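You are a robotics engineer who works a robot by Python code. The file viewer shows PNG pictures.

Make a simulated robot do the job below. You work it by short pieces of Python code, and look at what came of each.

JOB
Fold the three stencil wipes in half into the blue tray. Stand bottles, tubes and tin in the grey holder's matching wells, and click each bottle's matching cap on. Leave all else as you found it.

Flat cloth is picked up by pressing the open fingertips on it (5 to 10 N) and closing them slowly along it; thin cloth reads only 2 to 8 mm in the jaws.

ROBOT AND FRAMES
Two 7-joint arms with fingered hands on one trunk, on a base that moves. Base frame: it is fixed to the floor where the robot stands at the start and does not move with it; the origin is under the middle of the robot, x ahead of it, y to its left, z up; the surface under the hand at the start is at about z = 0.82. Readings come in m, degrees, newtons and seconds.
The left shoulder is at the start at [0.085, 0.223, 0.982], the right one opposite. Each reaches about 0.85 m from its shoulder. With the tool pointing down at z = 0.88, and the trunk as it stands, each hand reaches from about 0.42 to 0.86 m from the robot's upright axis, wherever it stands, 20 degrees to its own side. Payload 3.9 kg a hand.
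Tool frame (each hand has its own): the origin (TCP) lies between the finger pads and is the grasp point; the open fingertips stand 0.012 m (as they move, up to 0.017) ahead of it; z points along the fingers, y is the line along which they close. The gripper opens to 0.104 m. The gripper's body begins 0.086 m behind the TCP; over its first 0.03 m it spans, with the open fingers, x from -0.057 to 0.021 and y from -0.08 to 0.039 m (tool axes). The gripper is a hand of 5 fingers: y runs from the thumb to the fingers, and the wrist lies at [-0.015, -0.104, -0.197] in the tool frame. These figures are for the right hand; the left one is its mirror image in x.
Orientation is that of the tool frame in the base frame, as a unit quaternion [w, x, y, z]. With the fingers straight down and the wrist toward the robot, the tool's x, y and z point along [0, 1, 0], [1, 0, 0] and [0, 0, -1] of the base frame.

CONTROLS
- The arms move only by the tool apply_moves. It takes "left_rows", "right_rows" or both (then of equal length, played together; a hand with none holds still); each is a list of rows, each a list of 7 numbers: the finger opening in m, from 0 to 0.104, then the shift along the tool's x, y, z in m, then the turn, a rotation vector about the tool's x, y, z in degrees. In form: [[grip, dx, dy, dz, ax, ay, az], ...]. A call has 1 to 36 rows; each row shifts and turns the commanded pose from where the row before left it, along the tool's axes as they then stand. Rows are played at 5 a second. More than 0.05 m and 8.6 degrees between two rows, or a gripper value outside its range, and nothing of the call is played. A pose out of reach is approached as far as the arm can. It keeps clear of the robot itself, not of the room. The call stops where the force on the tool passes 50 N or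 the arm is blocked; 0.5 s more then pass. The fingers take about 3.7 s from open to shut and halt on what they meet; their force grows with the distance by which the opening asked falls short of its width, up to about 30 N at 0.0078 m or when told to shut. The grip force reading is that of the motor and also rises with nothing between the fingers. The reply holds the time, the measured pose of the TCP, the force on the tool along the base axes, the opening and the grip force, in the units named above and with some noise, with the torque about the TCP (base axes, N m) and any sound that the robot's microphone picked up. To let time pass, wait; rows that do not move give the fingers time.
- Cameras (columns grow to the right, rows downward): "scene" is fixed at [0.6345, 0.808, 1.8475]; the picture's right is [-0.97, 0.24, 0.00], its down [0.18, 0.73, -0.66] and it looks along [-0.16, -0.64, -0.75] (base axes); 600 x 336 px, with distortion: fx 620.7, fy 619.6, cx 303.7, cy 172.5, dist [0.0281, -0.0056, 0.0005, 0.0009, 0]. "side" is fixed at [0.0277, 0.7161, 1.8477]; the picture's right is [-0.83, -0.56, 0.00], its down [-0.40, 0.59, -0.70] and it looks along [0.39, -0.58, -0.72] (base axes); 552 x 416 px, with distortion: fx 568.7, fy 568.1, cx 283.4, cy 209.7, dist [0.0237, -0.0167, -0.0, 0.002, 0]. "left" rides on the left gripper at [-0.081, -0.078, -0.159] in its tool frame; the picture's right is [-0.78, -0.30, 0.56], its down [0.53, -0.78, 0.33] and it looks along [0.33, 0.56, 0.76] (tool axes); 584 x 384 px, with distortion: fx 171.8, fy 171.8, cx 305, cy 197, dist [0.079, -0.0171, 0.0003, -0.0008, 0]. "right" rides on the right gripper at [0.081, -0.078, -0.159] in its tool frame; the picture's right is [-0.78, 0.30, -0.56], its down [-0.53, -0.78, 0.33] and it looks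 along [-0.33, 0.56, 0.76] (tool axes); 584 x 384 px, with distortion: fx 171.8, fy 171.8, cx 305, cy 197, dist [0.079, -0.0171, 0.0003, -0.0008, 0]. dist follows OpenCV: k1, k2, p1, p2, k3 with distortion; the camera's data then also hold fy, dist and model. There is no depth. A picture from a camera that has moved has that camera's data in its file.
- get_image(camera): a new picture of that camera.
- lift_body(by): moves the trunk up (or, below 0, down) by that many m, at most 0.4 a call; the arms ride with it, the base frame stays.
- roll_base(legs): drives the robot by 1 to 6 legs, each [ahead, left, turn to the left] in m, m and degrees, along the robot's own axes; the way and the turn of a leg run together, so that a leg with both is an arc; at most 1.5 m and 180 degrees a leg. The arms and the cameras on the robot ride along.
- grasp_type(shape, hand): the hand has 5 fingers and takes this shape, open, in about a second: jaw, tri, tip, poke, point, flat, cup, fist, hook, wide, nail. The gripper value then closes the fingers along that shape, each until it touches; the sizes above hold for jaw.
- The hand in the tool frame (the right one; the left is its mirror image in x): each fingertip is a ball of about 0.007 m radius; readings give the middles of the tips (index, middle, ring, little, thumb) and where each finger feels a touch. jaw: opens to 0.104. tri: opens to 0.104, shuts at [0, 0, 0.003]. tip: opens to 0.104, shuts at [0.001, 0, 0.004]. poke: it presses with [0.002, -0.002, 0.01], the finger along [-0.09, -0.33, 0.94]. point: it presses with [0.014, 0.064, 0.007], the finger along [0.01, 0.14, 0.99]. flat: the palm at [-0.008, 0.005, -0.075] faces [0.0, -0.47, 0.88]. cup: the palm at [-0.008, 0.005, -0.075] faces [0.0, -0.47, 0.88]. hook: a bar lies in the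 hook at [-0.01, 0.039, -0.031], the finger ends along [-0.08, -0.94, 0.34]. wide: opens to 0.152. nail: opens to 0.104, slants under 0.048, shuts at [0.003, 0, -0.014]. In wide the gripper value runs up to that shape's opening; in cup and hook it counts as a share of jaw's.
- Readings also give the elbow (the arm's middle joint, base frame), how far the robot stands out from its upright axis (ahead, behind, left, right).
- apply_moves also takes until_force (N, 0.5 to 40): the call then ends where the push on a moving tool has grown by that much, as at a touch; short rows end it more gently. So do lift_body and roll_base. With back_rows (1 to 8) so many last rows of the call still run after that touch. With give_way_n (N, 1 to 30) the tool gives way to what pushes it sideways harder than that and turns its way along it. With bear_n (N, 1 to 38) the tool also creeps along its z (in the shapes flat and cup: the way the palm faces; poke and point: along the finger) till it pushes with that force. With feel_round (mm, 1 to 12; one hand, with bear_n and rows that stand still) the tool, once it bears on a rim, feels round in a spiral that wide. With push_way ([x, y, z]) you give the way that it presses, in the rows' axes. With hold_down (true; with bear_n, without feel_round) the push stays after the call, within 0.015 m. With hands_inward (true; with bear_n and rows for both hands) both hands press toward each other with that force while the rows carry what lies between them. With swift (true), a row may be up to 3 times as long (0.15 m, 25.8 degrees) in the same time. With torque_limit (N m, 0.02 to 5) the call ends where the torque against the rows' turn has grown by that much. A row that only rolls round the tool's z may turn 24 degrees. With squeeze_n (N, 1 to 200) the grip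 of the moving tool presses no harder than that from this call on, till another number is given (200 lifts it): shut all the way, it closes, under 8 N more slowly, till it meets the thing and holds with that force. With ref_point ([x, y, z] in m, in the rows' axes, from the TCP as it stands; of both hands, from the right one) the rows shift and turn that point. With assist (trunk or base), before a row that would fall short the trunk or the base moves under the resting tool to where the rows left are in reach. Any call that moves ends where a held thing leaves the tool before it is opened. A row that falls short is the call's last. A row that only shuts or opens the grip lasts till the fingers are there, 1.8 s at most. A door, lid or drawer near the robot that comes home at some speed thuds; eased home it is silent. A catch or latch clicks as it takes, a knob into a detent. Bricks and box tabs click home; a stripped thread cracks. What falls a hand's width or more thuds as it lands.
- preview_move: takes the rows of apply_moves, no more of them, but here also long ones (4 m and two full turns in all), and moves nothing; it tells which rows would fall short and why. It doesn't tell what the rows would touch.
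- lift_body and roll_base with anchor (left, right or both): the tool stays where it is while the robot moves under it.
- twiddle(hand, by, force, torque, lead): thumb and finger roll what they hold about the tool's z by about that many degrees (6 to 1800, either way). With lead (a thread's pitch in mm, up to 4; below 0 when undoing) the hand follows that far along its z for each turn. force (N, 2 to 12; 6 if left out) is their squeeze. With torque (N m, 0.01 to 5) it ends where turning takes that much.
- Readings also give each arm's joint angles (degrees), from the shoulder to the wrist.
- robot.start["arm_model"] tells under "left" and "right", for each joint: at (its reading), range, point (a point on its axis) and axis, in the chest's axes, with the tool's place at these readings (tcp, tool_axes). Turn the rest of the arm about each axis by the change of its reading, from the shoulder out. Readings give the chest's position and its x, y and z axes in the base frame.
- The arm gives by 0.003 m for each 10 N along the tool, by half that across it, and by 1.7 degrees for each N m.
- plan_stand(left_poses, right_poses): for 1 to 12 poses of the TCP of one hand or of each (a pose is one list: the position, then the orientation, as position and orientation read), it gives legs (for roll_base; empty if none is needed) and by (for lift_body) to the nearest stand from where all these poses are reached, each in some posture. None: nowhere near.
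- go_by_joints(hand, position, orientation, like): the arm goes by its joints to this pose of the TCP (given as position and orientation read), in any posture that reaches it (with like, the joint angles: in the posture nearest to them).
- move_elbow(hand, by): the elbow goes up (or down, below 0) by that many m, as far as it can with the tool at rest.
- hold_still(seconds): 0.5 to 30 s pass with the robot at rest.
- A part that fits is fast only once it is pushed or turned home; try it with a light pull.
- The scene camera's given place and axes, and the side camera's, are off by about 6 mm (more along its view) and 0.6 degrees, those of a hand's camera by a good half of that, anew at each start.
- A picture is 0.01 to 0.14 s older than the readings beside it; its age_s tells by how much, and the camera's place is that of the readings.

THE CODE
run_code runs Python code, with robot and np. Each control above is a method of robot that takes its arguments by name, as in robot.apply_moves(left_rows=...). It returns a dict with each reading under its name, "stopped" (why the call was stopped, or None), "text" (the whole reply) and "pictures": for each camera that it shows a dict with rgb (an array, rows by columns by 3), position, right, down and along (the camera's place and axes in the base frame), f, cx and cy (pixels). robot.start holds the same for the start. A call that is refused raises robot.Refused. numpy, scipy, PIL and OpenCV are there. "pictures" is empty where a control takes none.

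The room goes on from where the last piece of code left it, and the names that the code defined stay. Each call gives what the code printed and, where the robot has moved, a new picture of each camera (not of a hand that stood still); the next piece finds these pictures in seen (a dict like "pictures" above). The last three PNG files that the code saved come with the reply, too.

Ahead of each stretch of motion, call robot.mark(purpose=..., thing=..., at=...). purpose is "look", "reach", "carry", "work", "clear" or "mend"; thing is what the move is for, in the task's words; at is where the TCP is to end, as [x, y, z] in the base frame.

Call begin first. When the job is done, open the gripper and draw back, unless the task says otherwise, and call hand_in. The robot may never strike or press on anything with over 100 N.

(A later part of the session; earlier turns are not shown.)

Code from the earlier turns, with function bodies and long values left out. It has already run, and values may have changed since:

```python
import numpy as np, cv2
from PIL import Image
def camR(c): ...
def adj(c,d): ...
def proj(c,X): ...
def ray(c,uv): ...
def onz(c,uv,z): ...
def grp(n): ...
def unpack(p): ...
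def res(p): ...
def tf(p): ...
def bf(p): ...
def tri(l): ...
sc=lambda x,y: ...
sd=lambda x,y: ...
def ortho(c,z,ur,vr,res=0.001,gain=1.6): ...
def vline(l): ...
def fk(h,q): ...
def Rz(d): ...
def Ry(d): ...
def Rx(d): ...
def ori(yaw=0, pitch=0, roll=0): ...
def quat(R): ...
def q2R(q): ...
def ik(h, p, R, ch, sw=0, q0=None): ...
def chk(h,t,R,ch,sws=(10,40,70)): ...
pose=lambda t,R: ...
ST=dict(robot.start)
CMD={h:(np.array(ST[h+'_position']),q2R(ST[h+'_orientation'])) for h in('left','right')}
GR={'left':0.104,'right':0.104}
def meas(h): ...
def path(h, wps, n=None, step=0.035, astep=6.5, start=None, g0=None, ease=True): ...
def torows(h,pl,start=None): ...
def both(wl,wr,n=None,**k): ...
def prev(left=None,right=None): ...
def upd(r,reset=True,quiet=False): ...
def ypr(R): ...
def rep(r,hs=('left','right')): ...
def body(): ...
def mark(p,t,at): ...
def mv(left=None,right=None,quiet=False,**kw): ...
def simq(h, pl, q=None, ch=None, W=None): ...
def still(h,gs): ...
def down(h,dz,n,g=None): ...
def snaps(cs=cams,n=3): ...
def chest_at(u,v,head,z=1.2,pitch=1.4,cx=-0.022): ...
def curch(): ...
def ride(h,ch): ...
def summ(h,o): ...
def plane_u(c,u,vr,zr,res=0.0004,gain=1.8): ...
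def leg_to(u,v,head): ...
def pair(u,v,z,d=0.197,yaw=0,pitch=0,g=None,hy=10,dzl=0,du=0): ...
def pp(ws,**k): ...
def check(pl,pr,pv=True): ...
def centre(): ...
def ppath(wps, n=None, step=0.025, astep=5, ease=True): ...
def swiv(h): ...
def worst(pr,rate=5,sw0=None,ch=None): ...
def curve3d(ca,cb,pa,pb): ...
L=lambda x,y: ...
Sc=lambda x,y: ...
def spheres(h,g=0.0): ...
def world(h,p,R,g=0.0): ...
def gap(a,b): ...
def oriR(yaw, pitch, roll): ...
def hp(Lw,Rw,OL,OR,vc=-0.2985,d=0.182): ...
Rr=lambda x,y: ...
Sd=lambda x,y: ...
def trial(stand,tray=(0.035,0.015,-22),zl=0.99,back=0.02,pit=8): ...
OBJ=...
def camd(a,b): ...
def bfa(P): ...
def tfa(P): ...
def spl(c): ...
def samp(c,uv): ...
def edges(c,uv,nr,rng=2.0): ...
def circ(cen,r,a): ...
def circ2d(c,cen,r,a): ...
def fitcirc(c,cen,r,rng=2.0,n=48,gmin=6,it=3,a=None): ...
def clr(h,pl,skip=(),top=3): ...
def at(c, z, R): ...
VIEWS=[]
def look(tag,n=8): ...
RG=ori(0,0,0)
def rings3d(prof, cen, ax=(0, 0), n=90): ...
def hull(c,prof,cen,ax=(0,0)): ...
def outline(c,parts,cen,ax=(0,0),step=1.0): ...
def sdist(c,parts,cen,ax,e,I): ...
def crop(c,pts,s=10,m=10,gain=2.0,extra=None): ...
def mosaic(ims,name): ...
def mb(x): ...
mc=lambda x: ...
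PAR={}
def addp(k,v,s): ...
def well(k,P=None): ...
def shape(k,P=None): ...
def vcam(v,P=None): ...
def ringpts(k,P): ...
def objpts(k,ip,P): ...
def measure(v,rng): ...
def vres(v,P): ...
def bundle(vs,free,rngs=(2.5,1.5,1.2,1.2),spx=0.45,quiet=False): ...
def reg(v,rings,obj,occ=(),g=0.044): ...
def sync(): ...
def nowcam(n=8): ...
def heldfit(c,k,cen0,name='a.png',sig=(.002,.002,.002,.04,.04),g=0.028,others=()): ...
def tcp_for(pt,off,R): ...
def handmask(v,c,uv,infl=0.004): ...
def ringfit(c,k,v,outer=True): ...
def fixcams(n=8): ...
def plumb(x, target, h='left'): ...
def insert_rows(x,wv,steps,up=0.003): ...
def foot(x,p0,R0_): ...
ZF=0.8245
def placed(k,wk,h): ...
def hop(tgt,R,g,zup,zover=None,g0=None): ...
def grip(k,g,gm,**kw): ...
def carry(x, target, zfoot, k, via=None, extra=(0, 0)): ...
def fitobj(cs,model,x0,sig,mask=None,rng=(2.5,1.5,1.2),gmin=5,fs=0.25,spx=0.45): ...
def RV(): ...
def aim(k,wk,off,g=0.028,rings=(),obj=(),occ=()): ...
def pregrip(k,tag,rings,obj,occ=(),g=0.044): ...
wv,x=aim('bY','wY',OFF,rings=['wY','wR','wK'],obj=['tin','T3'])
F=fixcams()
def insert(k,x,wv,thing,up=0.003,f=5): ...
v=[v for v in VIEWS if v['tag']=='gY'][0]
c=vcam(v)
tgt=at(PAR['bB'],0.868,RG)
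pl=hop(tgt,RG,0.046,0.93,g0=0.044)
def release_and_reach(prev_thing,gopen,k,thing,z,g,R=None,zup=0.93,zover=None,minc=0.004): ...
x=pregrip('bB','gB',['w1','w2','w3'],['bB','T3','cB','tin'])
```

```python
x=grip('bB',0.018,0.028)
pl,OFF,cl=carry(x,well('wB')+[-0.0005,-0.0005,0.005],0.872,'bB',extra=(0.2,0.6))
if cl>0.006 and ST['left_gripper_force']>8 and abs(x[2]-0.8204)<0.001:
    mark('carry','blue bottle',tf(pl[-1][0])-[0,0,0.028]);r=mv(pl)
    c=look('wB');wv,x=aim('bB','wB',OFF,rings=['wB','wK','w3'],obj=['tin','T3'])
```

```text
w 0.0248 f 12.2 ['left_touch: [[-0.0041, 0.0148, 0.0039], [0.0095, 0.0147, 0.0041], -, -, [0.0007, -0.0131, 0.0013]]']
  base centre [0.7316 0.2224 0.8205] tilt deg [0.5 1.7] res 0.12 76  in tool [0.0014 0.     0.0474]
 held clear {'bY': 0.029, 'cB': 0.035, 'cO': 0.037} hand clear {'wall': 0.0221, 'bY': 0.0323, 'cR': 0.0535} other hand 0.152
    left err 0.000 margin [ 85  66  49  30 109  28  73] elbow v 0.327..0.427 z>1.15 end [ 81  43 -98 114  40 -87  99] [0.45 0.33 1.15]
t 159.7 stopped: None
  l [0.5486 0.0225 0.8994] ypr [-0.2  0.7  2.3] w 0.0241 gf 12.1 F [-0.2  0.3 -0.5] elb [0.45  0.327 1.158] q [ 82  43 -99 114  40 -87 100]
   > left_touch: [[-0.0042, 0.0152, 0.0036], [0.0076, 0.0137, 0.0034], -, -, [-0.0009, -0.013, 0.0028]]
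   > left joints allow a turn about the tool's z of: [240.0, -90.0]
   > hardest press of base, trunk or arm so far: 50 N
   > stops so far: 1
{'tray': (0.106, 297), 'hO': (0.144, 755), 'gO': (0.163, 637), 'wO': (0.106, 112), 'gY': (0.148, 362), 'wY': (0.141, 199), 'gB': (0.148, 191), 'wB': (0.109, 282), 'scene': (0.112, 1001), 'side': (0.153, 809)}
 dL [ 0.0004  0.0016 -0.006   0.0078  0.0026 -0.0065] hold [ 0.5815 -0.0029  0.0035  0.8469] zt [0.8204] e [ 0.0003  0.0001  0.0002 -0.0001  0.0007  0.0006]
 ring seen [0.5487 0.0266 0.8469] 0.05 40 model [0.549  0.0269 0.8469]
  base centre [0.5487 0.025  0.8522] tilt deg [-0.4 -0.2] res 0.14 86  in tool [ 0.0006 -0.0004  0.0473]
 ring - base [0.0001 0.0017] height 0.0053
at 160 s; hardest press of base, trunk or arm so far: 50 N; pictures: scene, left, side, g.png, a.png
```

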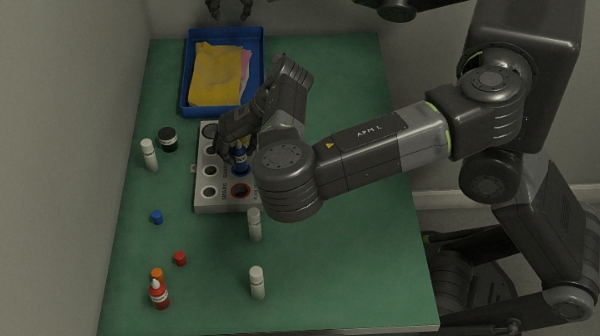

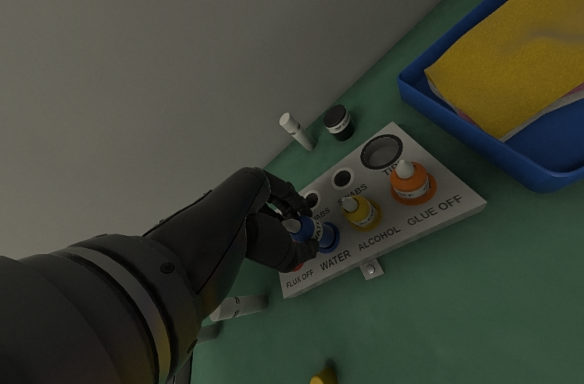

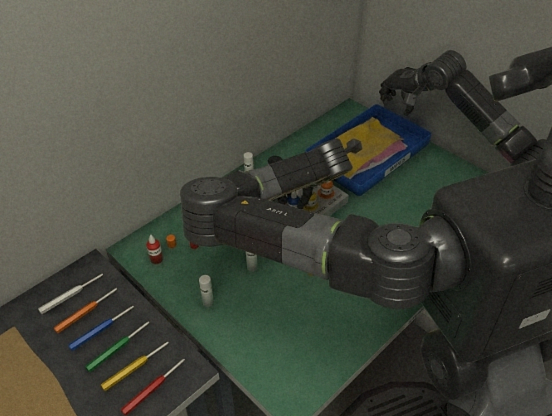

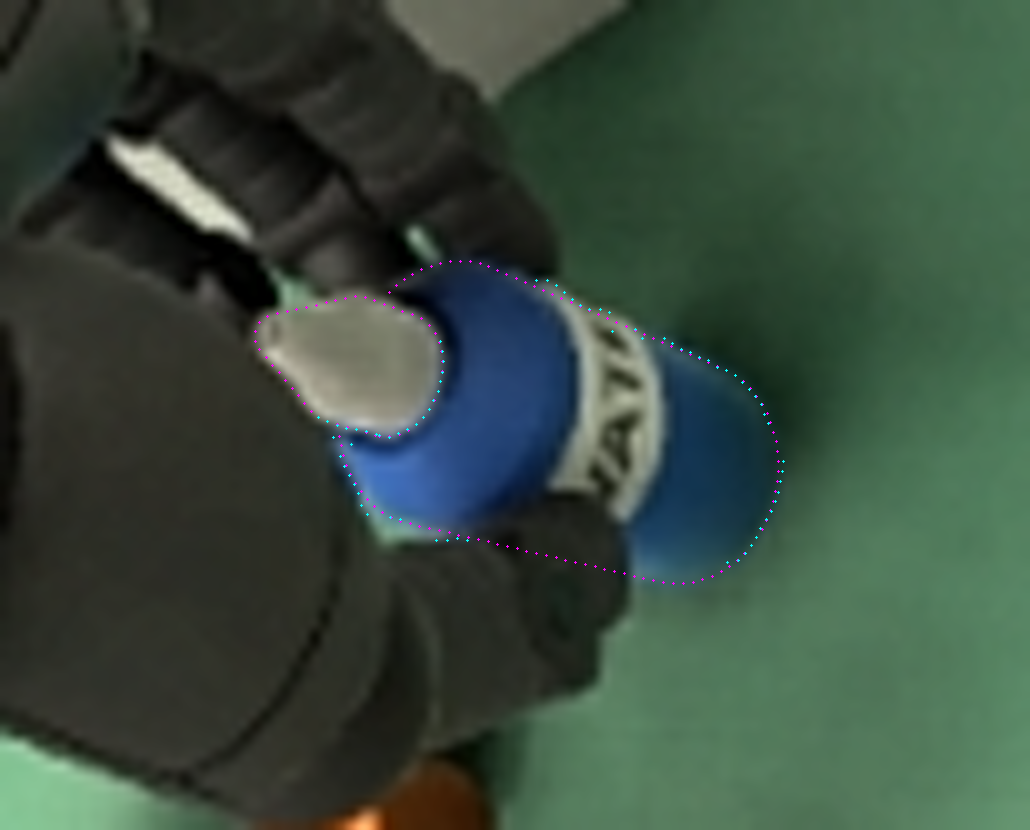

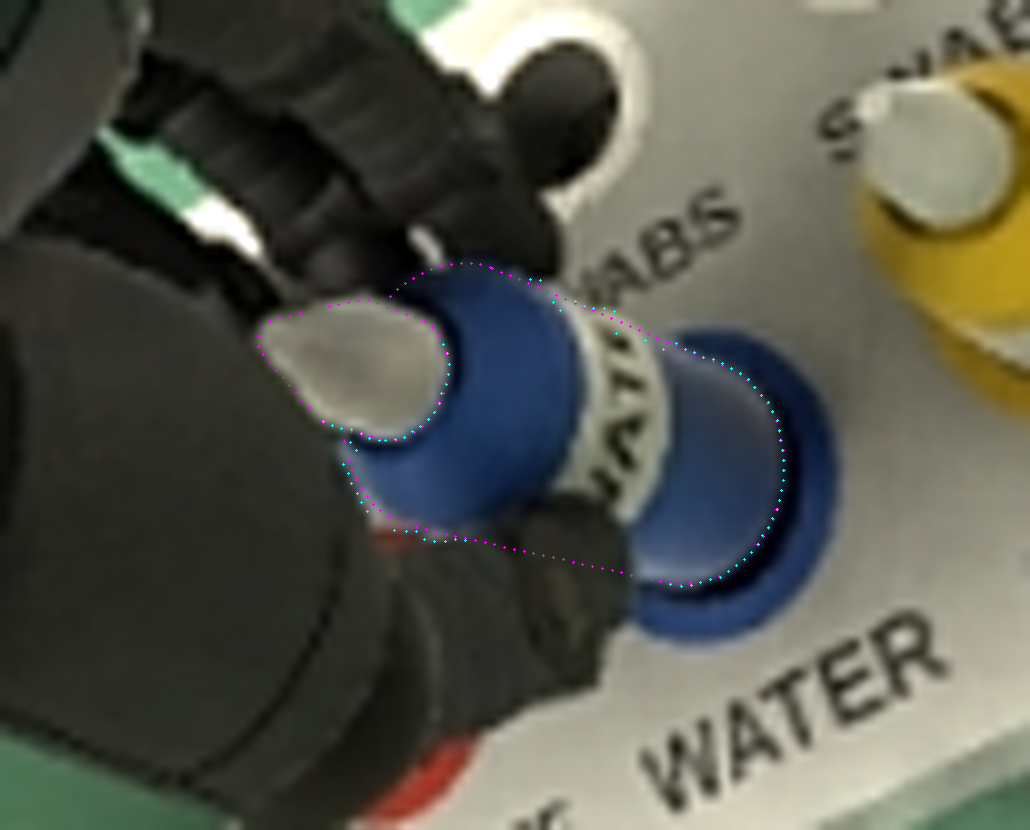

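```python
ft=insert('bB',x,wv,'blue bottle')
if ft[2]<0.8262:
    placed('bB','wB',0.085)
    r=release_and_reach('blue bottle',0.044,'bR','red bottle',0.868,0.046)
    x=pregrip('bR','gR',[],['bR','cO','cR','cB'])
```

```text
t 162.7 stopped: stopped in row 12 (left hand): the force on the tool changed by as much as was asked; the commanded pose now lies on the row's line, as far along as the tool got
  l [0.5491 0.024  0.8722] ypr [-0.2  0.6  2.3] w 0.0241 gf 11.8 F [0.2 0.  1.4] elb [0.448 0.326 1.143] q [  78   42 -100  112   36  -85  100]
   > left_touch: [[-0.0042, 0.0151, 0.0036], [0.0083, 0.0143, 0.0043], -, -, [0.0002, -0.0137, 0.0027]]
   > left joints allow a turn about the tool's z of: [70.0, -90.0]
   > hardest press of base, trunk or arm so far: 50 N
   > stops so far: 1
   > stopped in row 12 (left hand): the force on the tool changed by as much as was asked; the commanded pose now lies on the row's line, as far along as the tool got
FOOT [0.5491 0.0266 0.825 ]
 clear {'bR': 0.007, 'bB': 0.014, 'cO': 0.0351, 'bY': 0.043}
    left err 0.000 margin [ 84  66  47  27 103  27  74] elbow v 0.330..0.494 z>1.16 end [  79   77 -100   88   56  -41   54] [0.34 0.49 1.18]
t 167.6 stopped: None
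  l [0.6905 0.3287 0.8662] ypr [ 0.1 -0.2 -0.1] w 0.0455 gf 0.1 F [-0.1  0.2 -0.1] elb [0.342 0.487 1.176] q [ 75  77 -95  88  56 -41  53]
   > left joints allow a turn about the tool's z of: [20.0, -130.0]
   > hardest press of base, trunk or arm so far: 50 N
   > stops so far: 1
{'tray': (0.101, 295), 'hO': (0.14, 755), 'gO': (0.161, 636), 'wO': (0.1, 112), 'gY': (0.153, 361), 'wY': (0.141, 199), 'gB': (0.157, 192), 'wB': (0.107, 283), 'gR': (0.175, 269), 'scene': (0.119, 1002), 'side': (0.153, 812)}
  base centre [0.6915 0.3298 0.8203] tilt deg [-0.  0.] res 0.15 112  in tool [0.0012 0.0012 0.0459]
at 168 s; hardest press of base, trunk or arm so far: 50 N; pictures: scene, left, side, a.png
```

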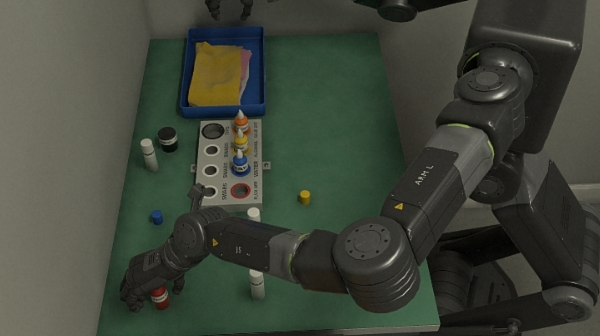

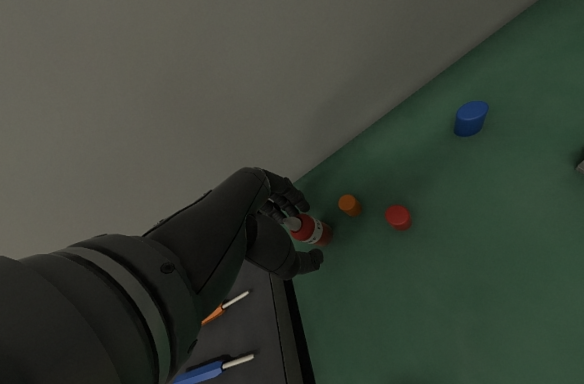

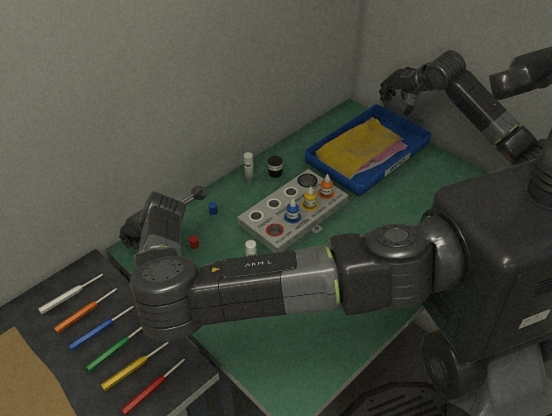

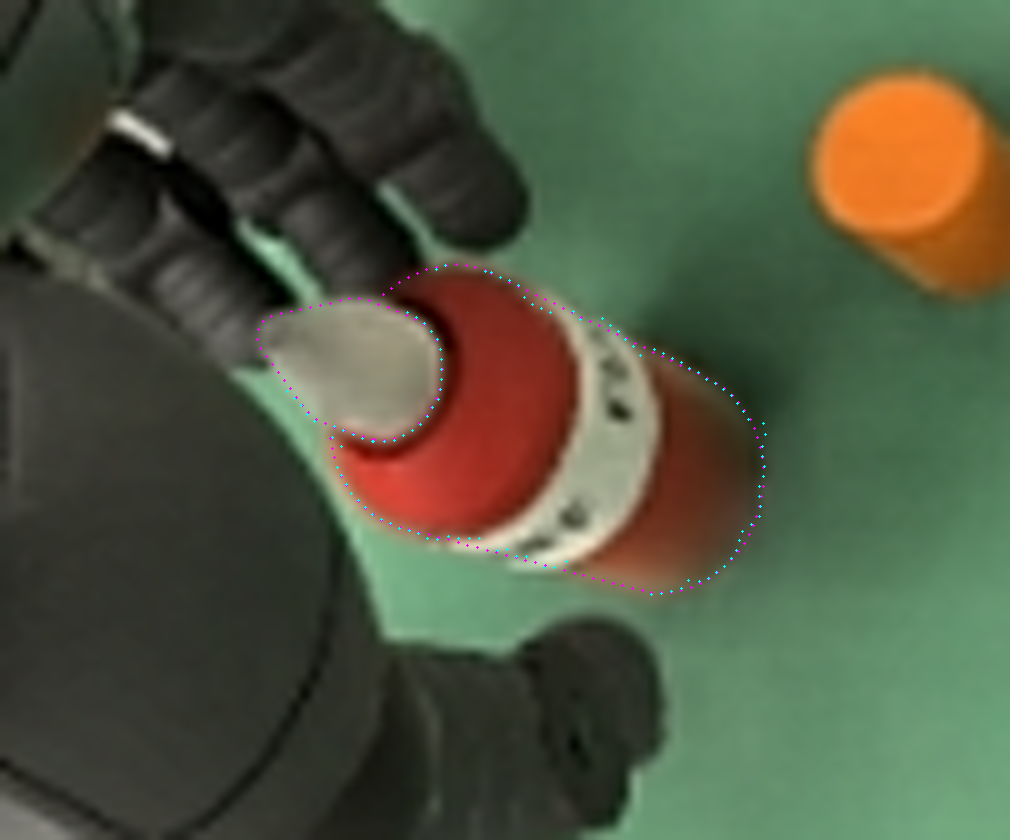

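```python
x=grip('bR',0.018,0.028);print(tf(meas('left')[0]),tf(CMD['left'][0]))
pl,OFF,cl=carry(x,well('wR')+[-0.0003,0.0003,0.005],0.872,'bR',extra=(0.2,0.6))
if cl>0.006 and ST['left_gripper_force']>8 and abs(x[2]-0.8204)<0.001:
    mark('carry','red bottle',tf(pl[-1][0])-[0,0,0.028]);r=mv(pl)
    c=look('wR');wv,x=aim('bR','wR',OFF,rings=['wR','wK','w3','w2'],obj=['tin','T3'])
```

```text
w 0.0233 f 8.1 ['left_touch: [[-0.0049, 0.0138, 0.0039], [0.0078, 0.0128, 0.0037], -, -, [0.0001, -0.0148, 0.0015]]']
  base centre [0.6904 0.3302 0.8204] tilt deg [-1.1  0.7] res 0.15 81  in tool [0.0013 0.0007 0.0461]
[0.6898 0.329  0.8665] [0.6915 0.3276 0.868 ]
 held clear {'cO': 0.027, 'cR': 0.028, 'bB': 0.029} hand clear {'bB': 0.0336, 'T2': 0.0421, 'cO': 0.0477} other hand 0.216
    left err 0.000 margin [ 90  68  53  24 106  32  78] elbow v 0.391..0.494 z>1.15 end [ 77  55 -94 119  39 -83  94] [0.42 0.39 1.15]
t 172.6 stopped: None
  l [0.5499 0.0841 0.8991] ypr [ 0.2 -0.9  0.9] w 0.0215 gf 8.7 F [ 0.   0.3 -1.4] elb [0.423 0.392 1.16 ] q [ 80  55 -97 120  40 -82  95]
   > left_touch: [[-0.0048, 0.0139, 0.0043], [0.0083, 0.0134, 0.0039], -, -, [0.0001, -0.014, 0.0035]]
   > left joints allow a turn about the tool's z of: [240.0, -90.0]
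   > hardest press of base, trunk or arm so far: 50 N
   > stops so far: 1
{'tray': (0.101, 293), 'hO': (0.143, 756), 'gO': (0.166, 637), 'wO': (0.102, 112), 'gY': (0.156, 361), 'wY': (0.142, 199), 'gB': (0.147, 192), 'wB': (0.107, 284), 'gR': (0.152, 273), 'wR': (0.101, 365), 'scene': (0.119, 1001), 'side': (0.155, 807)}
 dL [ 0.0002  0.0016 -0.0063  0.0078  0.003  -0.0064] hold [ 0.5814 -0.0028  0.0035  0.847 ] zt [0.8203] e [ 0.0004 -0.0001  0.0002 -0.      0.0002  0.0009]
 ring seen [0.5483 0.0868 0.847 ] 0.06 39 model [0.5486 0.0869 0.847 ]
  base centre [0.5493 0.0859 0.8531] tilt deg [-0.6 -0.5] res 0.13 90  in tool [0.001  0.0002 0.0461]
 ring - base [-0.0011  0.0009] height 0.0061
at 173 s; hardest press of base, trunk or arm so far: 50 N; pictures: scene, left, side, g.png, a.png
```

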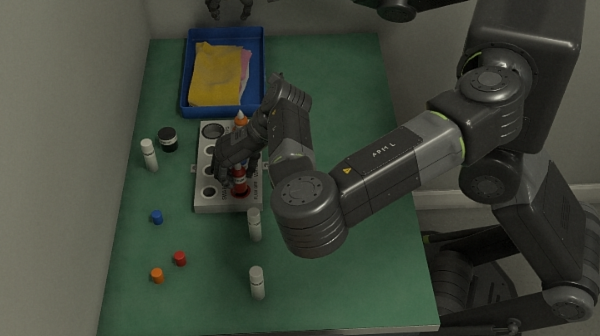

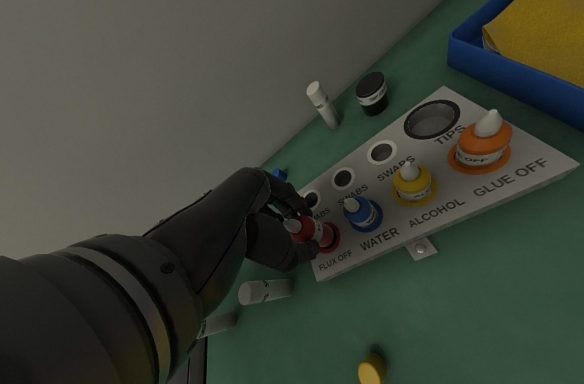

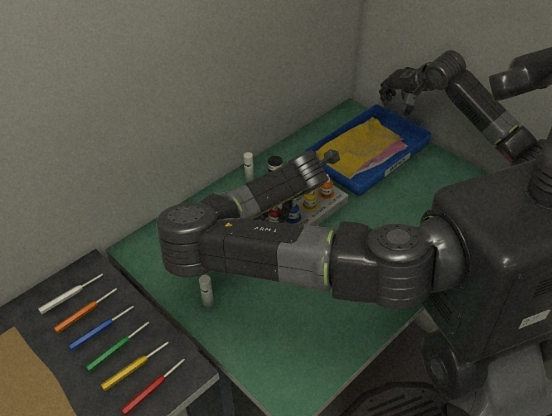

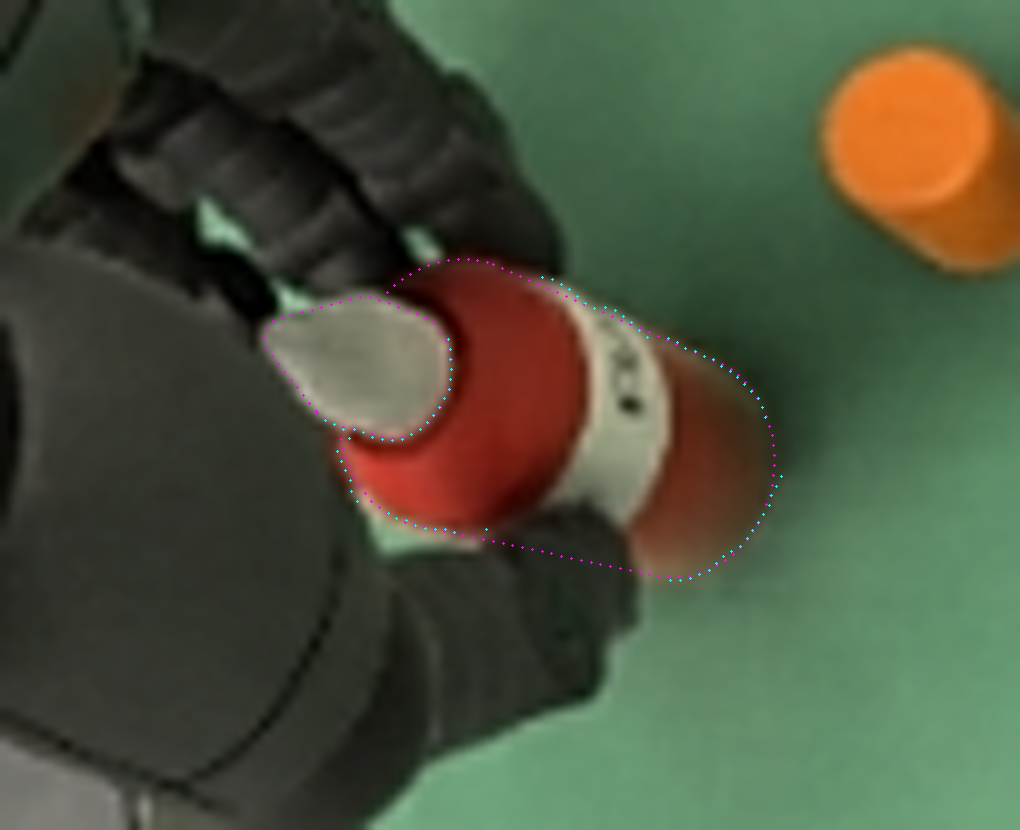

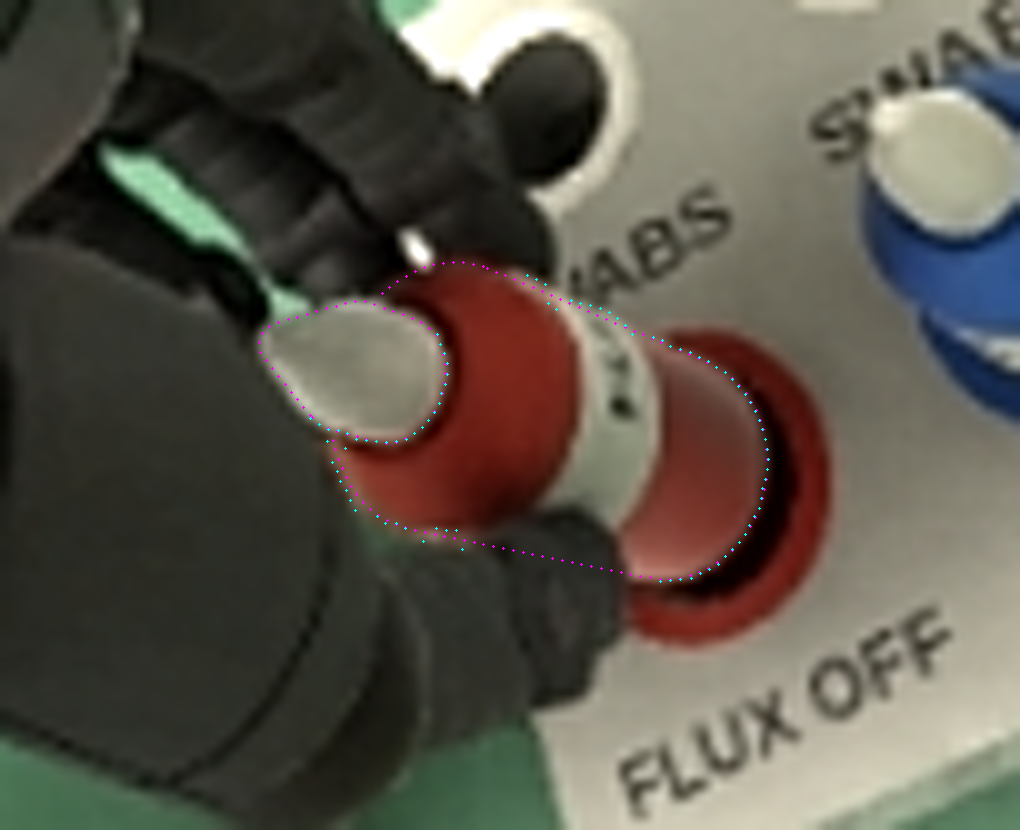

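```python
ft=insert('bR',x,wv,'red bottle')
if ft[2]<0.8262: placed('bR','wR',0.085)
sv=dict(OBJ)
for k,wk in[('T2','w3'),('T3','w2'),('T1','w1')]:
    for yaw in(-30,-15,0,15):
        R=ori(yaw,0,0);p=bf(at(well(wk),0.894+0.0045,R));print(k,wk,yaw,clr('left',[(p+[0,0,dz],R,0.038) for dz in(0.03,0.015,0)],skip=[k]))
    OBJ[k]=(tuple(well(wk)[:2]),0.012,ZF+0.083)
for yaw in(-75,-60,-50,-40,-30,30,45):
    R=ori(yaw,0,0);p=bf(at(well('wK'),0.8615+0.0045,R));o=simq('left',path('left',[(tf(p),R,0.054)]))
    print('tin',yaw,clr('left',[(p+[0,0,dz],R,0.054) for dz in(0.06,0.045,0.03,0.015,0)],skip=['tin']),np.round(o[-1][0]).astype(int),round(gap((p,R,0.05),CMD['right']),3))
OBJ.update(sv)
```

```text
t 175.8 stopped: stopped in row 12 (left hand): the force on the tool changed by as much as was asked; the commanded pose now lies on the row's line, as far along as the tool got
  l [0.5497 0.0853 0.8699] ypr [ 0.2 -1.6  0.4] w 0.0218 gf 11.2 F [0.  0.  1.1] elb [0.422 0.39  1.15 ] q [ 78  54 -99 118  37 -78  97]
   > left_touch: [[-0.004, 0.0141, 0.0032], [0.0082, 0.0128, 0.004], -, -, [-0.0004, -0.0138, 0.0032]]
   > left joints allow a turn about the tool's z of: [60.0, -90.0]
   > hardest press of base, trunk or arm so far: 50 N
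   > stops so far: 1
   > stopped in row 12 (left hand): the force on the tool changed by as much as was asked; the commanded pose now lies on the row's line, as far along as the tool got
FOOT [0.5487 0.0867 0.8239]
T2 w3 -30 {'bY': 0.0187, 'bB': 0.0318, 'tin': 0.0593}
T2 w3 -15 {'bY': 0.012, 'bB': 0.0391, 'bO': 0.0537}
T2 w3 0 {'bY': 0.0098, 'bO': 0.047, 'bB': 0.0491}
T2 w3 15 {'bY': 0.0132, 'bO': 0.0375, 'bB': 0.056}
T3 w2 -30 {'bB': 0.0186, 'T2': 0.0244, 'bR': 0.0319}
T3 w2 -15 {'bB': 0.012, 'T2': 0.0316, 'bR': 0.0392}
T3 w2 0 {'bB': 0.0099, 'T2': 0.0389, 'bY': 0.047}
T3 w2 15 {'bB': 0.0133, 'T2': 0.0367, 'bY': 0.0376}
T1 w1 -30 {'bR': 0.0187, 'T3': 0.0244, 'bB': 0.0604}
T1 w1 -15 {'bR': 0.0121, 'T3': 0.0316, 'bB': 0.0537}
T1 w1 0 {'bR': 0.01, 'T3': 0.0389, 'bB': 0.0469}
T1 w1 15 {'bR': 0.0135, 'T3': 0.0367, 'bB': 0.0375}
tin -75 {'T2': -0.0061, 'bY': 0.0281, 'bO': 0.04} [  82   32 -100   74   96  -37  -15] 0.198
tin -60 {'T2': 0.0063, 'bY': 0.0188, 'bO': 0.0301} [  83   33 -103   80   75  -36   19] 0.168
tin -50 {'T2': 0.0135, 'bY': 0.0154, 'bO': 0.0225} [  83   32 -102   83   62  -40   38] 0.147
tin -40 {'bO': 0.0149, 'bY': 0.0151, 'T2': 0.0211} [  81   31 -100   85   53  -47   53] 0.126
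tin -30 {'bO': 0.0077, 'bY': 0.0179, 'T2': 0.0288} [ 80  30 -99  86  47 -55  65] 0.107
tin 30 {'T2': -0.0061, 'bO': 0.0098, 'T3': 0.0412} [ 77  12 -93  69  44 -94 113] 0.068
tin 45 {'T2': -0.0167, 'bO': 0.021, 'T3': 0.0366} [  76    7  -90   59   47 -100  121] 0.052
at 176 s; hardest press of base, trunk or arm so far: 50 N; pictures: scene, left, side
```

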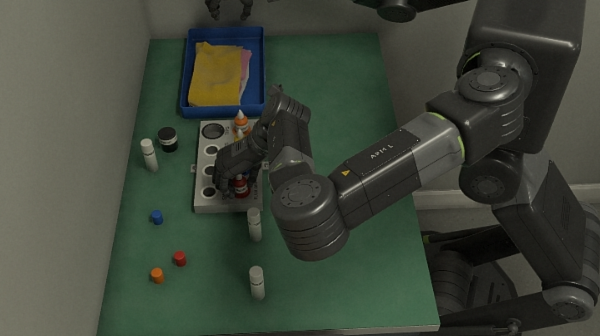

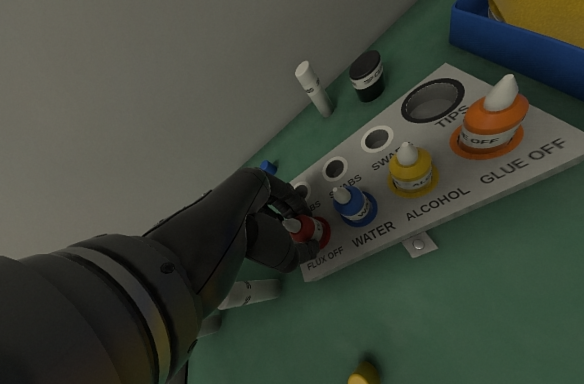

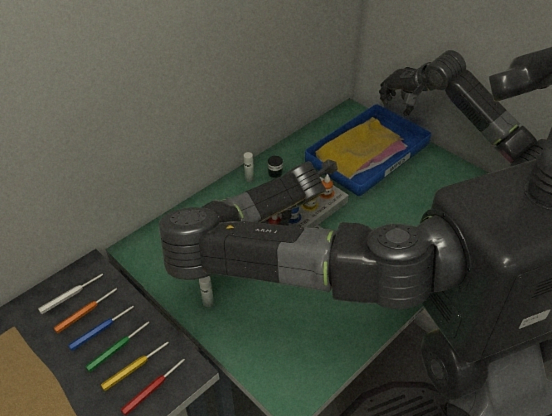

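```python
tgt=at(PAR['T2'],0.894,RG);g_=GR['left'];GR['left']=0.044;pl=hop(tgt,RG,0.04,0.93);GR['left']=g_;prev(pl,None);print(np.array([tf(x[0]) for x in pl]).round(3))
r=release_and_reach('red bottle',0.044,'T2','swab tube',0.894,0.040)
x=pregrip('T2','gT2',['w1','w2','w3','wK'],['T2','T3','tin','cB','cR','cY'],g=0.04);print(tf(CMD['left'][0]))
```

```text
PREVIEW every row is in reach
left fingertips at the last pose, as now bent (base frame): [[0.561, 0.072, 0.89], [0.563, 0.089, 0.89], [0.562, 0.107, 0.894], [0.566, 0.121, 0.906], [0.524, 0.086, 0.891]]
[[0.55  0.085 0.906]
 [0.546 0.096 0.933]
 [0.537 0.128 0.939]
 [0.526 0.16  0.94 ]
 [0.518 0.186 0.922]
 [0.518 0.186 0.905]
 [0.518 0.186 0.894]]
 clear {'T2': 0.0071, 'bR': 0.013, 'bB': 0.0421, 'T1': 0.0783}
    left err 0.000 margin [ 85  69  46  11 119  32  77] elbow v 0.394..0.488 z>1.16 end [  78   76 -101  131   33  -72   92] [0.35 0.48 1.18]
t 179.0 stopped: None
  l [0.5174 0.1875 0.8938] ypr [-0.2 -0.3  0.2] w 0.0389 gf 0.0 F [ 0.1  0.1 -0.1] elb [0.346 0.485 1.178] q [  79   76 -101  132   34  -72   91]
   > left joints allow a turn about the tool's z of: [240.0, -90.0]
   > hardest press of base, trunk or arm so far: 50 N
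   > stops so far: 1
{'tray': (0.101, 296), 'hO': (0.142, 757), 'gO': (0.164, 638), 'wO': (0.102, 113), 'gY': (0.158, 363), 'wY': (0.136, 200), 'gB': (0.151, 191), 'wB': (0.106, 283), 'gR': (0.154, 273), 'wR': (0.102, 367), 'gT2': (0.105, 529), 'scene': (0.122, 1001), 'side': (0.156, 811)}
  base centre [0.518  0.1886 0.8204] tilt deg [ 0. -0.] res 0.13 102  in tool [0.0009 0.001  0.0734]
[0.5183 0.1863 0.894 ]
at 179 s; hardest press of base, trunk or arm so far: 50 N; pictures: scene, left, side, a.png
```

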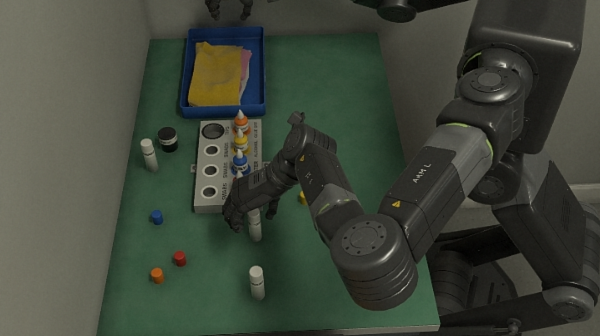

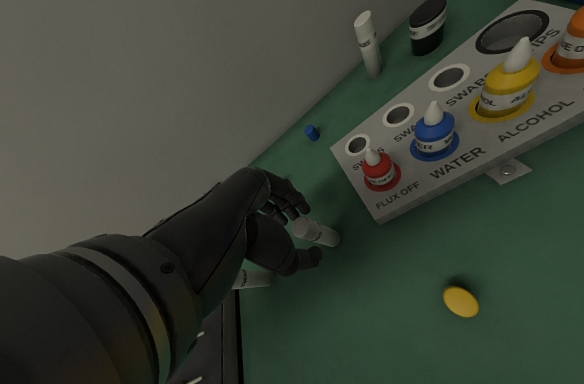

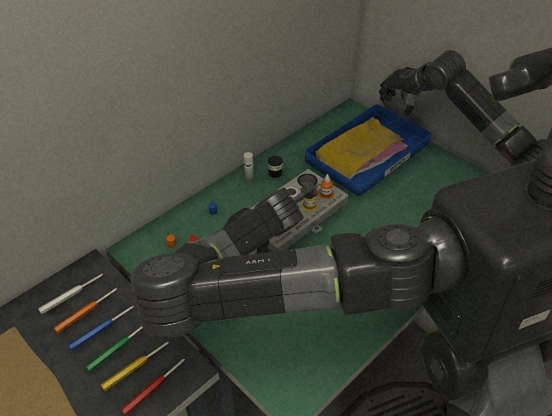

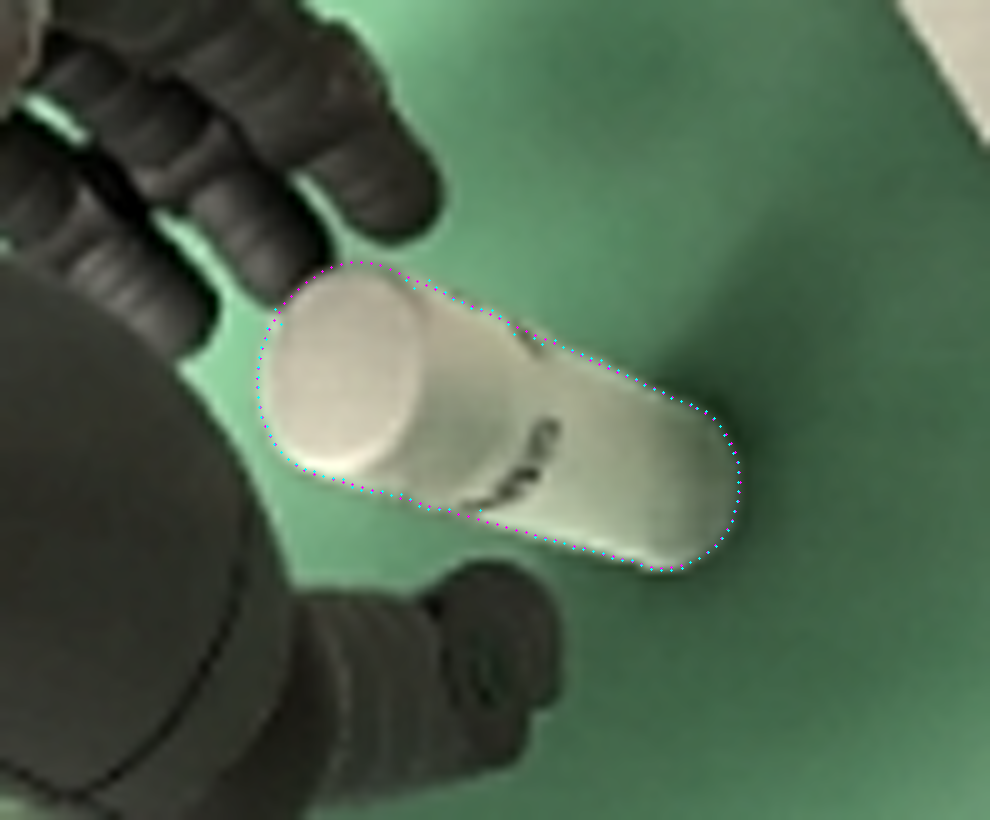

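```python
x=grip('T2',0.008,0.022)
pl,OFF,cl=carry(x,well('w3')+[-0.0003,0.0003,0.005],0.868,'T2',via=[np.array([0.606,0.125])],extra=(0,0.3));print(np.array([tf(a[0]) for a in pl]).round(3))
if cl>0.006 and ST['left_gripper_force']>8 and abs(x[2]-0.8204)<0.001:
    mark('carry','swab tube',tf(pl[-1][0])-[0,0,0.028]);r=mv(pl)
    c=look('w3');wv,x=aim('T2','w3',OFF,g=0.022,rings=['w3','wK'],obj=['tin'])
```

```text
w 0.0174 f 8.7 ['left_touch: [[-0.0035, 0.0118, 0.0041], [0.0081, 0.0108, 0.0037], -, -, [0.001, -0.0101, 0.0029]]']
  base centre [0.5172 0.1908 0.8205] tilt deg [ 1.1 -1. ] res 0.22 72  in tool [ 0.0035 -0.      0.073 ]
 held clear {'bR': 0.035, 'bB': 0.038, 'bY': 0.038} hand clear {'bY': 0.0324, 'bR': 0.0427, 'bB': 0.0437} other hand 0.113
    left err 0.000 margin [ 84  57  48  11 118  34  80] elbow v 0.278..0.487 z>1.17 end [ 84  34 -95  96  45 -80  92] [0.46 0.28 1.17]
[[ 0.519  0.185  0.917]
 [ 0.522  0.176  0.935]
 [ 0.538  0.152  0.942]
 [ 0.581  0.14   0.942]
 [ 0.607  0.119  0.942]
 [ 0.61   0.08   0.941]
 [ 0.611  0.04   0.94 ]
 [ 0.612  0.006  0.939]
 [ 0.613 -0.018  0.937]
 [ 0.613 -0.036  0.926]]
t 183.5 stopped: None
  l [ 0.6121 -0.0363  0.9252] ypr [-0.2  1.1 -0.3] w 0.017 gf 12.3 F [-0.2  0.5 -0.3] elb [0.463 0.278 1.163] q [ 84  34 -94  97  44 -82  92]
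   > left_touch: [[-0.0049, 0.0119, 0.0043], [0.0097, 0.0114, 0.0046], -, -, [0.0004, -0.0101, 0.0027]]
   > left joints allow a turn about the tool's z of: [160.0, -120.0]
   > hardest press of base, trunk or arm so far: 50 N
   > stops so far: 1
{'tray': (0.101, 295), 'hO': (0.143, 755), 'gO': (0.167, 638), 'wO': (0.105, 113), 'gY': (0.161, 364), 'wY': (0.131, 201), 'gB': (0.152, 191), 'wB': (0.106, 282), 'gR': (0.155, 273), 'wR': (0.101, 367), 'gT2': (0.104, 531), 'w3': (0.105, 136), 'scene': (0.122, 1002), 'side': (0.156, 808)}
 dL [ 0.0002  0.0015 -0.0063  0.008   0.0029 -0.0064] hold [ 0.5814 -0.0029  0.0033  0.8471] zt [0.8203] e [ 0.0002  0.0003 -0.      0.001   0.0003  0.0003]
 ring seen [ 0.6139 -0.0331  0.8471] 0.08 47 model [ 0.614  -0.0327  0.8471]
  base centre [ 0.6129 -0.0342  0.8522] tilt deg [0.  0.4] res 0.14 70  in tool [ 0.0024 -0.0005  0.073 ]
 ring - base [0.001  0.0011] height 0.0052
at 183 s; hardest press of base, trunk or arm so far: 50 N; pictures: scene, left, side, g.png, a.png
```

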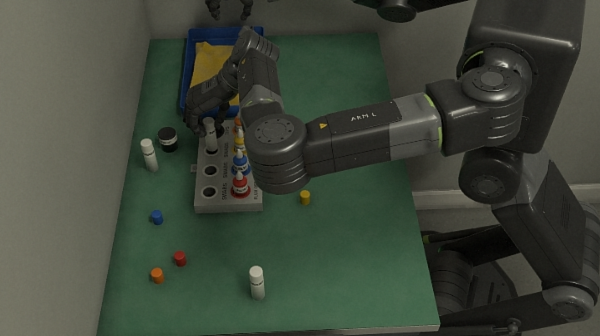

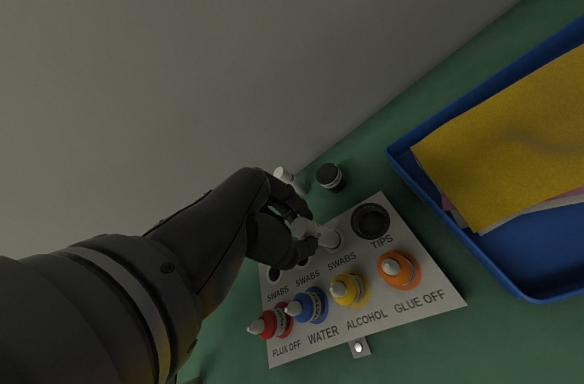

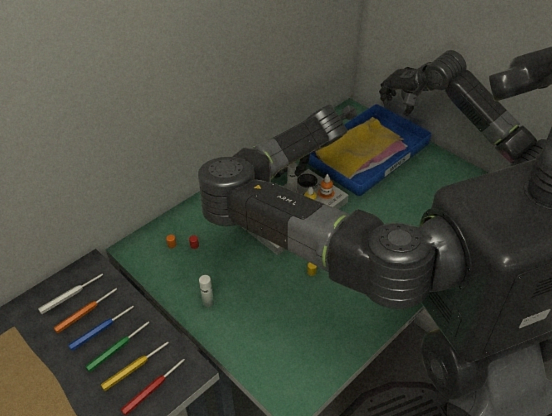

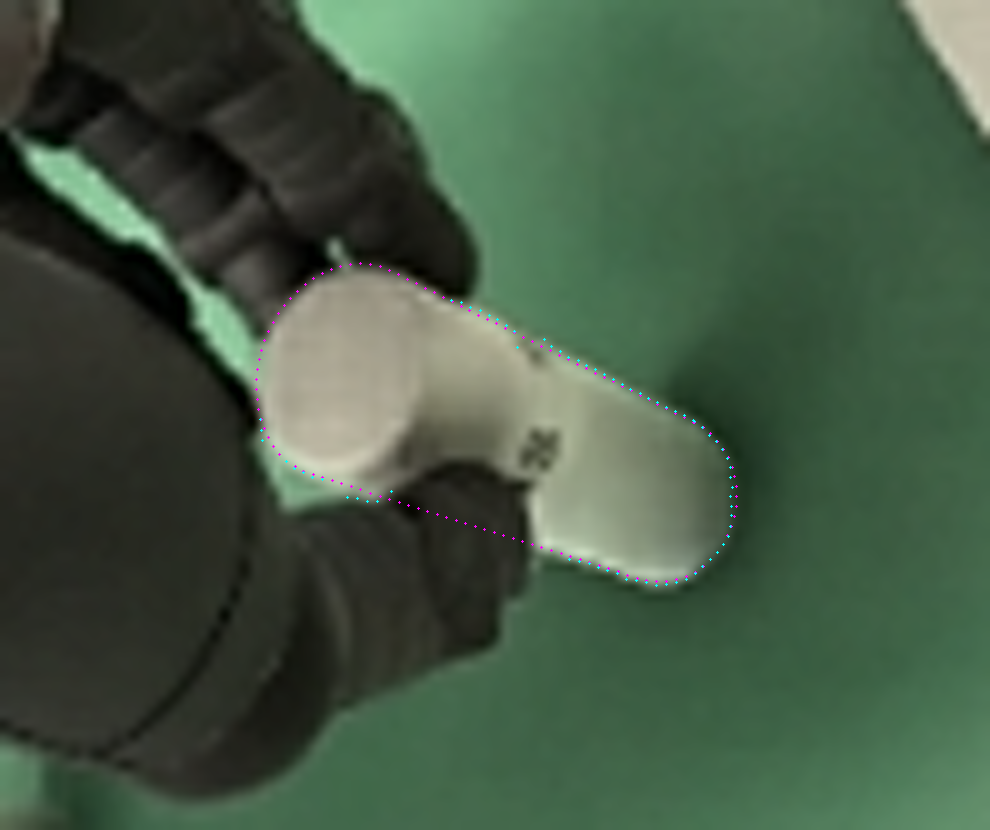

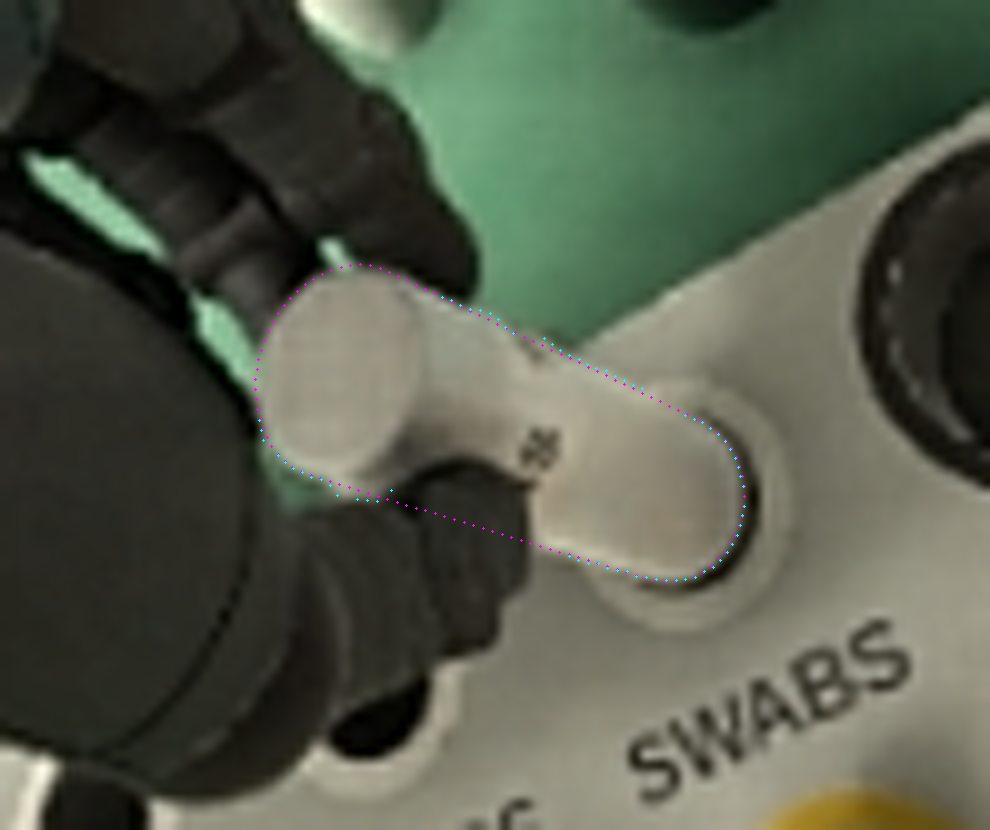

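```python
ft=insert('T2',x,wv,'swab tube')
if ft[2]<0.8262 and ST['stopped']:
    placed('T2','w3',0.083)
    r=release_and_reach('swab tube',0.036,'T3','swab tube',0.894,0.036,R=ori(0,3,0),zup=0.932,zover=0.928,minc=0.0035)
    x=pregrip('T3','gT3',['wK'],['T3','tin'],g=0.036);print(tf(CMD['left'][0]))
```

```text
t 186.1 stopped: None
  l [ 0.6135 -0.0365  0.8968] ypr [-0.2  1.3 -0.4] w 0.0174 gf 12.2 F [-0.4  1.1  4.6] elb [0.461 0.275 1.151] q [ 81  33 -96  95  42 -79  93]
   > left_touch: [[-0.0034, 0.012, 0.0039], [0.0087, 0.0109, 0.0037], -, -, [0.0015, -0.011, 0.0036]]
   > left joints allow a turn about the tool's z of: [160.0, -110.0]
   > hardest press of base, trunk or arm so far: 50 N
   > stops so far: 1
FOOT [ 0.6146 -0.0346  0.8238]
at 186 s; hardest press of base, trunk or arm so far: 50 N; pictures: scene, left, side
```

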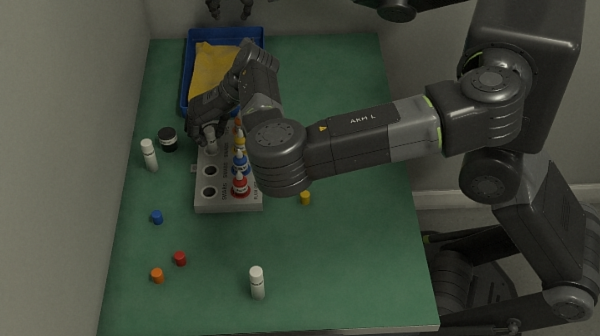

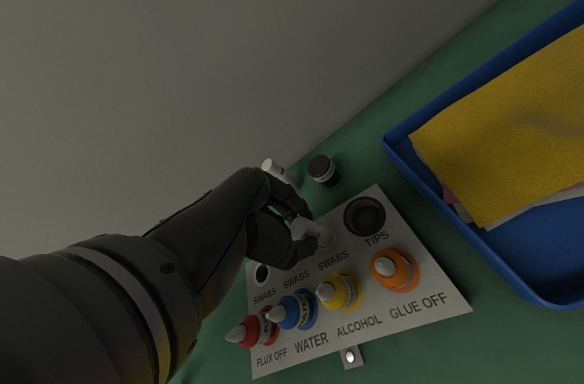

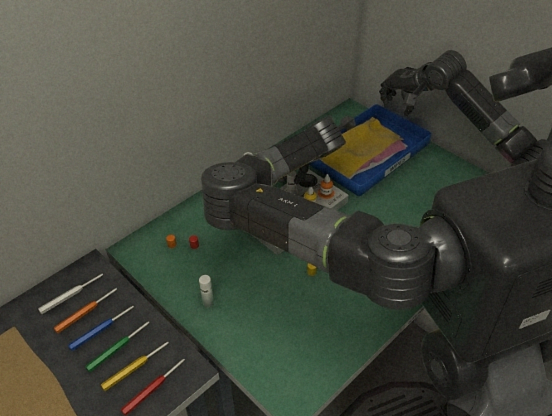

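```python
placed('T2','w3',0.083)
r=release_and_reach('swab tube',0.036,'T3','swab tube',0.894,0.036,R=ori(0,3,0),zup=0.932,zover=0.928,minc=0.003)
x=pregrip('T3','gT3',['wK'],['T3','tin'],g=0.036);print(tf(CMD['left'][0]))
```

```text
clear {'T3': 0.0048, 'wall': 0.0063, 'T2': 0.0102, 'bY': 0.028}
    left err 0.000 margin [ 84  52  53  48 116  35  81] elbow v 0.250..0.278 z>1.15 end [ 81  29 -94  65  47 -62  74] [0.46 0.25 1.15]
t 190.9 stopped: None
  l [ 0.7438 -0.0097  0.8932] ypr [-0.2  2.8  0.2] w 0.0363 gf 0.0 F [0.  0.4 0.2] elb [0.463 0.253 1.148] q [ 81  30 -94  67  46 -62  74]
   > left joints allow a turn about the tool's z of: [80.0, -60.0]
   > hardest press of base, trunk or arm so far: 50 N
   > stops so far: 1
{'tray': (0.101, 292), 'hO': (0.143, 755), 'gO': (0.166, 637), 'wO': (0.106, 113), 'gY': (0.16, 364), 'wY': (0.134, 201), 'gB': (0.152, 191), 'wB': (0.109, 282), 'gR': (0.155, 273), 'wR': (0.102, 366), 'gT2': (0.104, 531), 'w3': (0.106, 136), 'gT3': (0.147, 117), 'scene': (0.122, 1003), 'side': (0.155, 809)}
  base centre [ 0.7453 -0.0082  0.8204] tilt deg [ 0.  -0.1] res 0.14 88  in tool [ 0.0012 -0.0021  0.0728]
[ 0.7448 -0.0095  0.894 ]
at 191 s; hardest press of base, trunk or arm so far: 50 N; pictures: scene, left, side, a.png
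```

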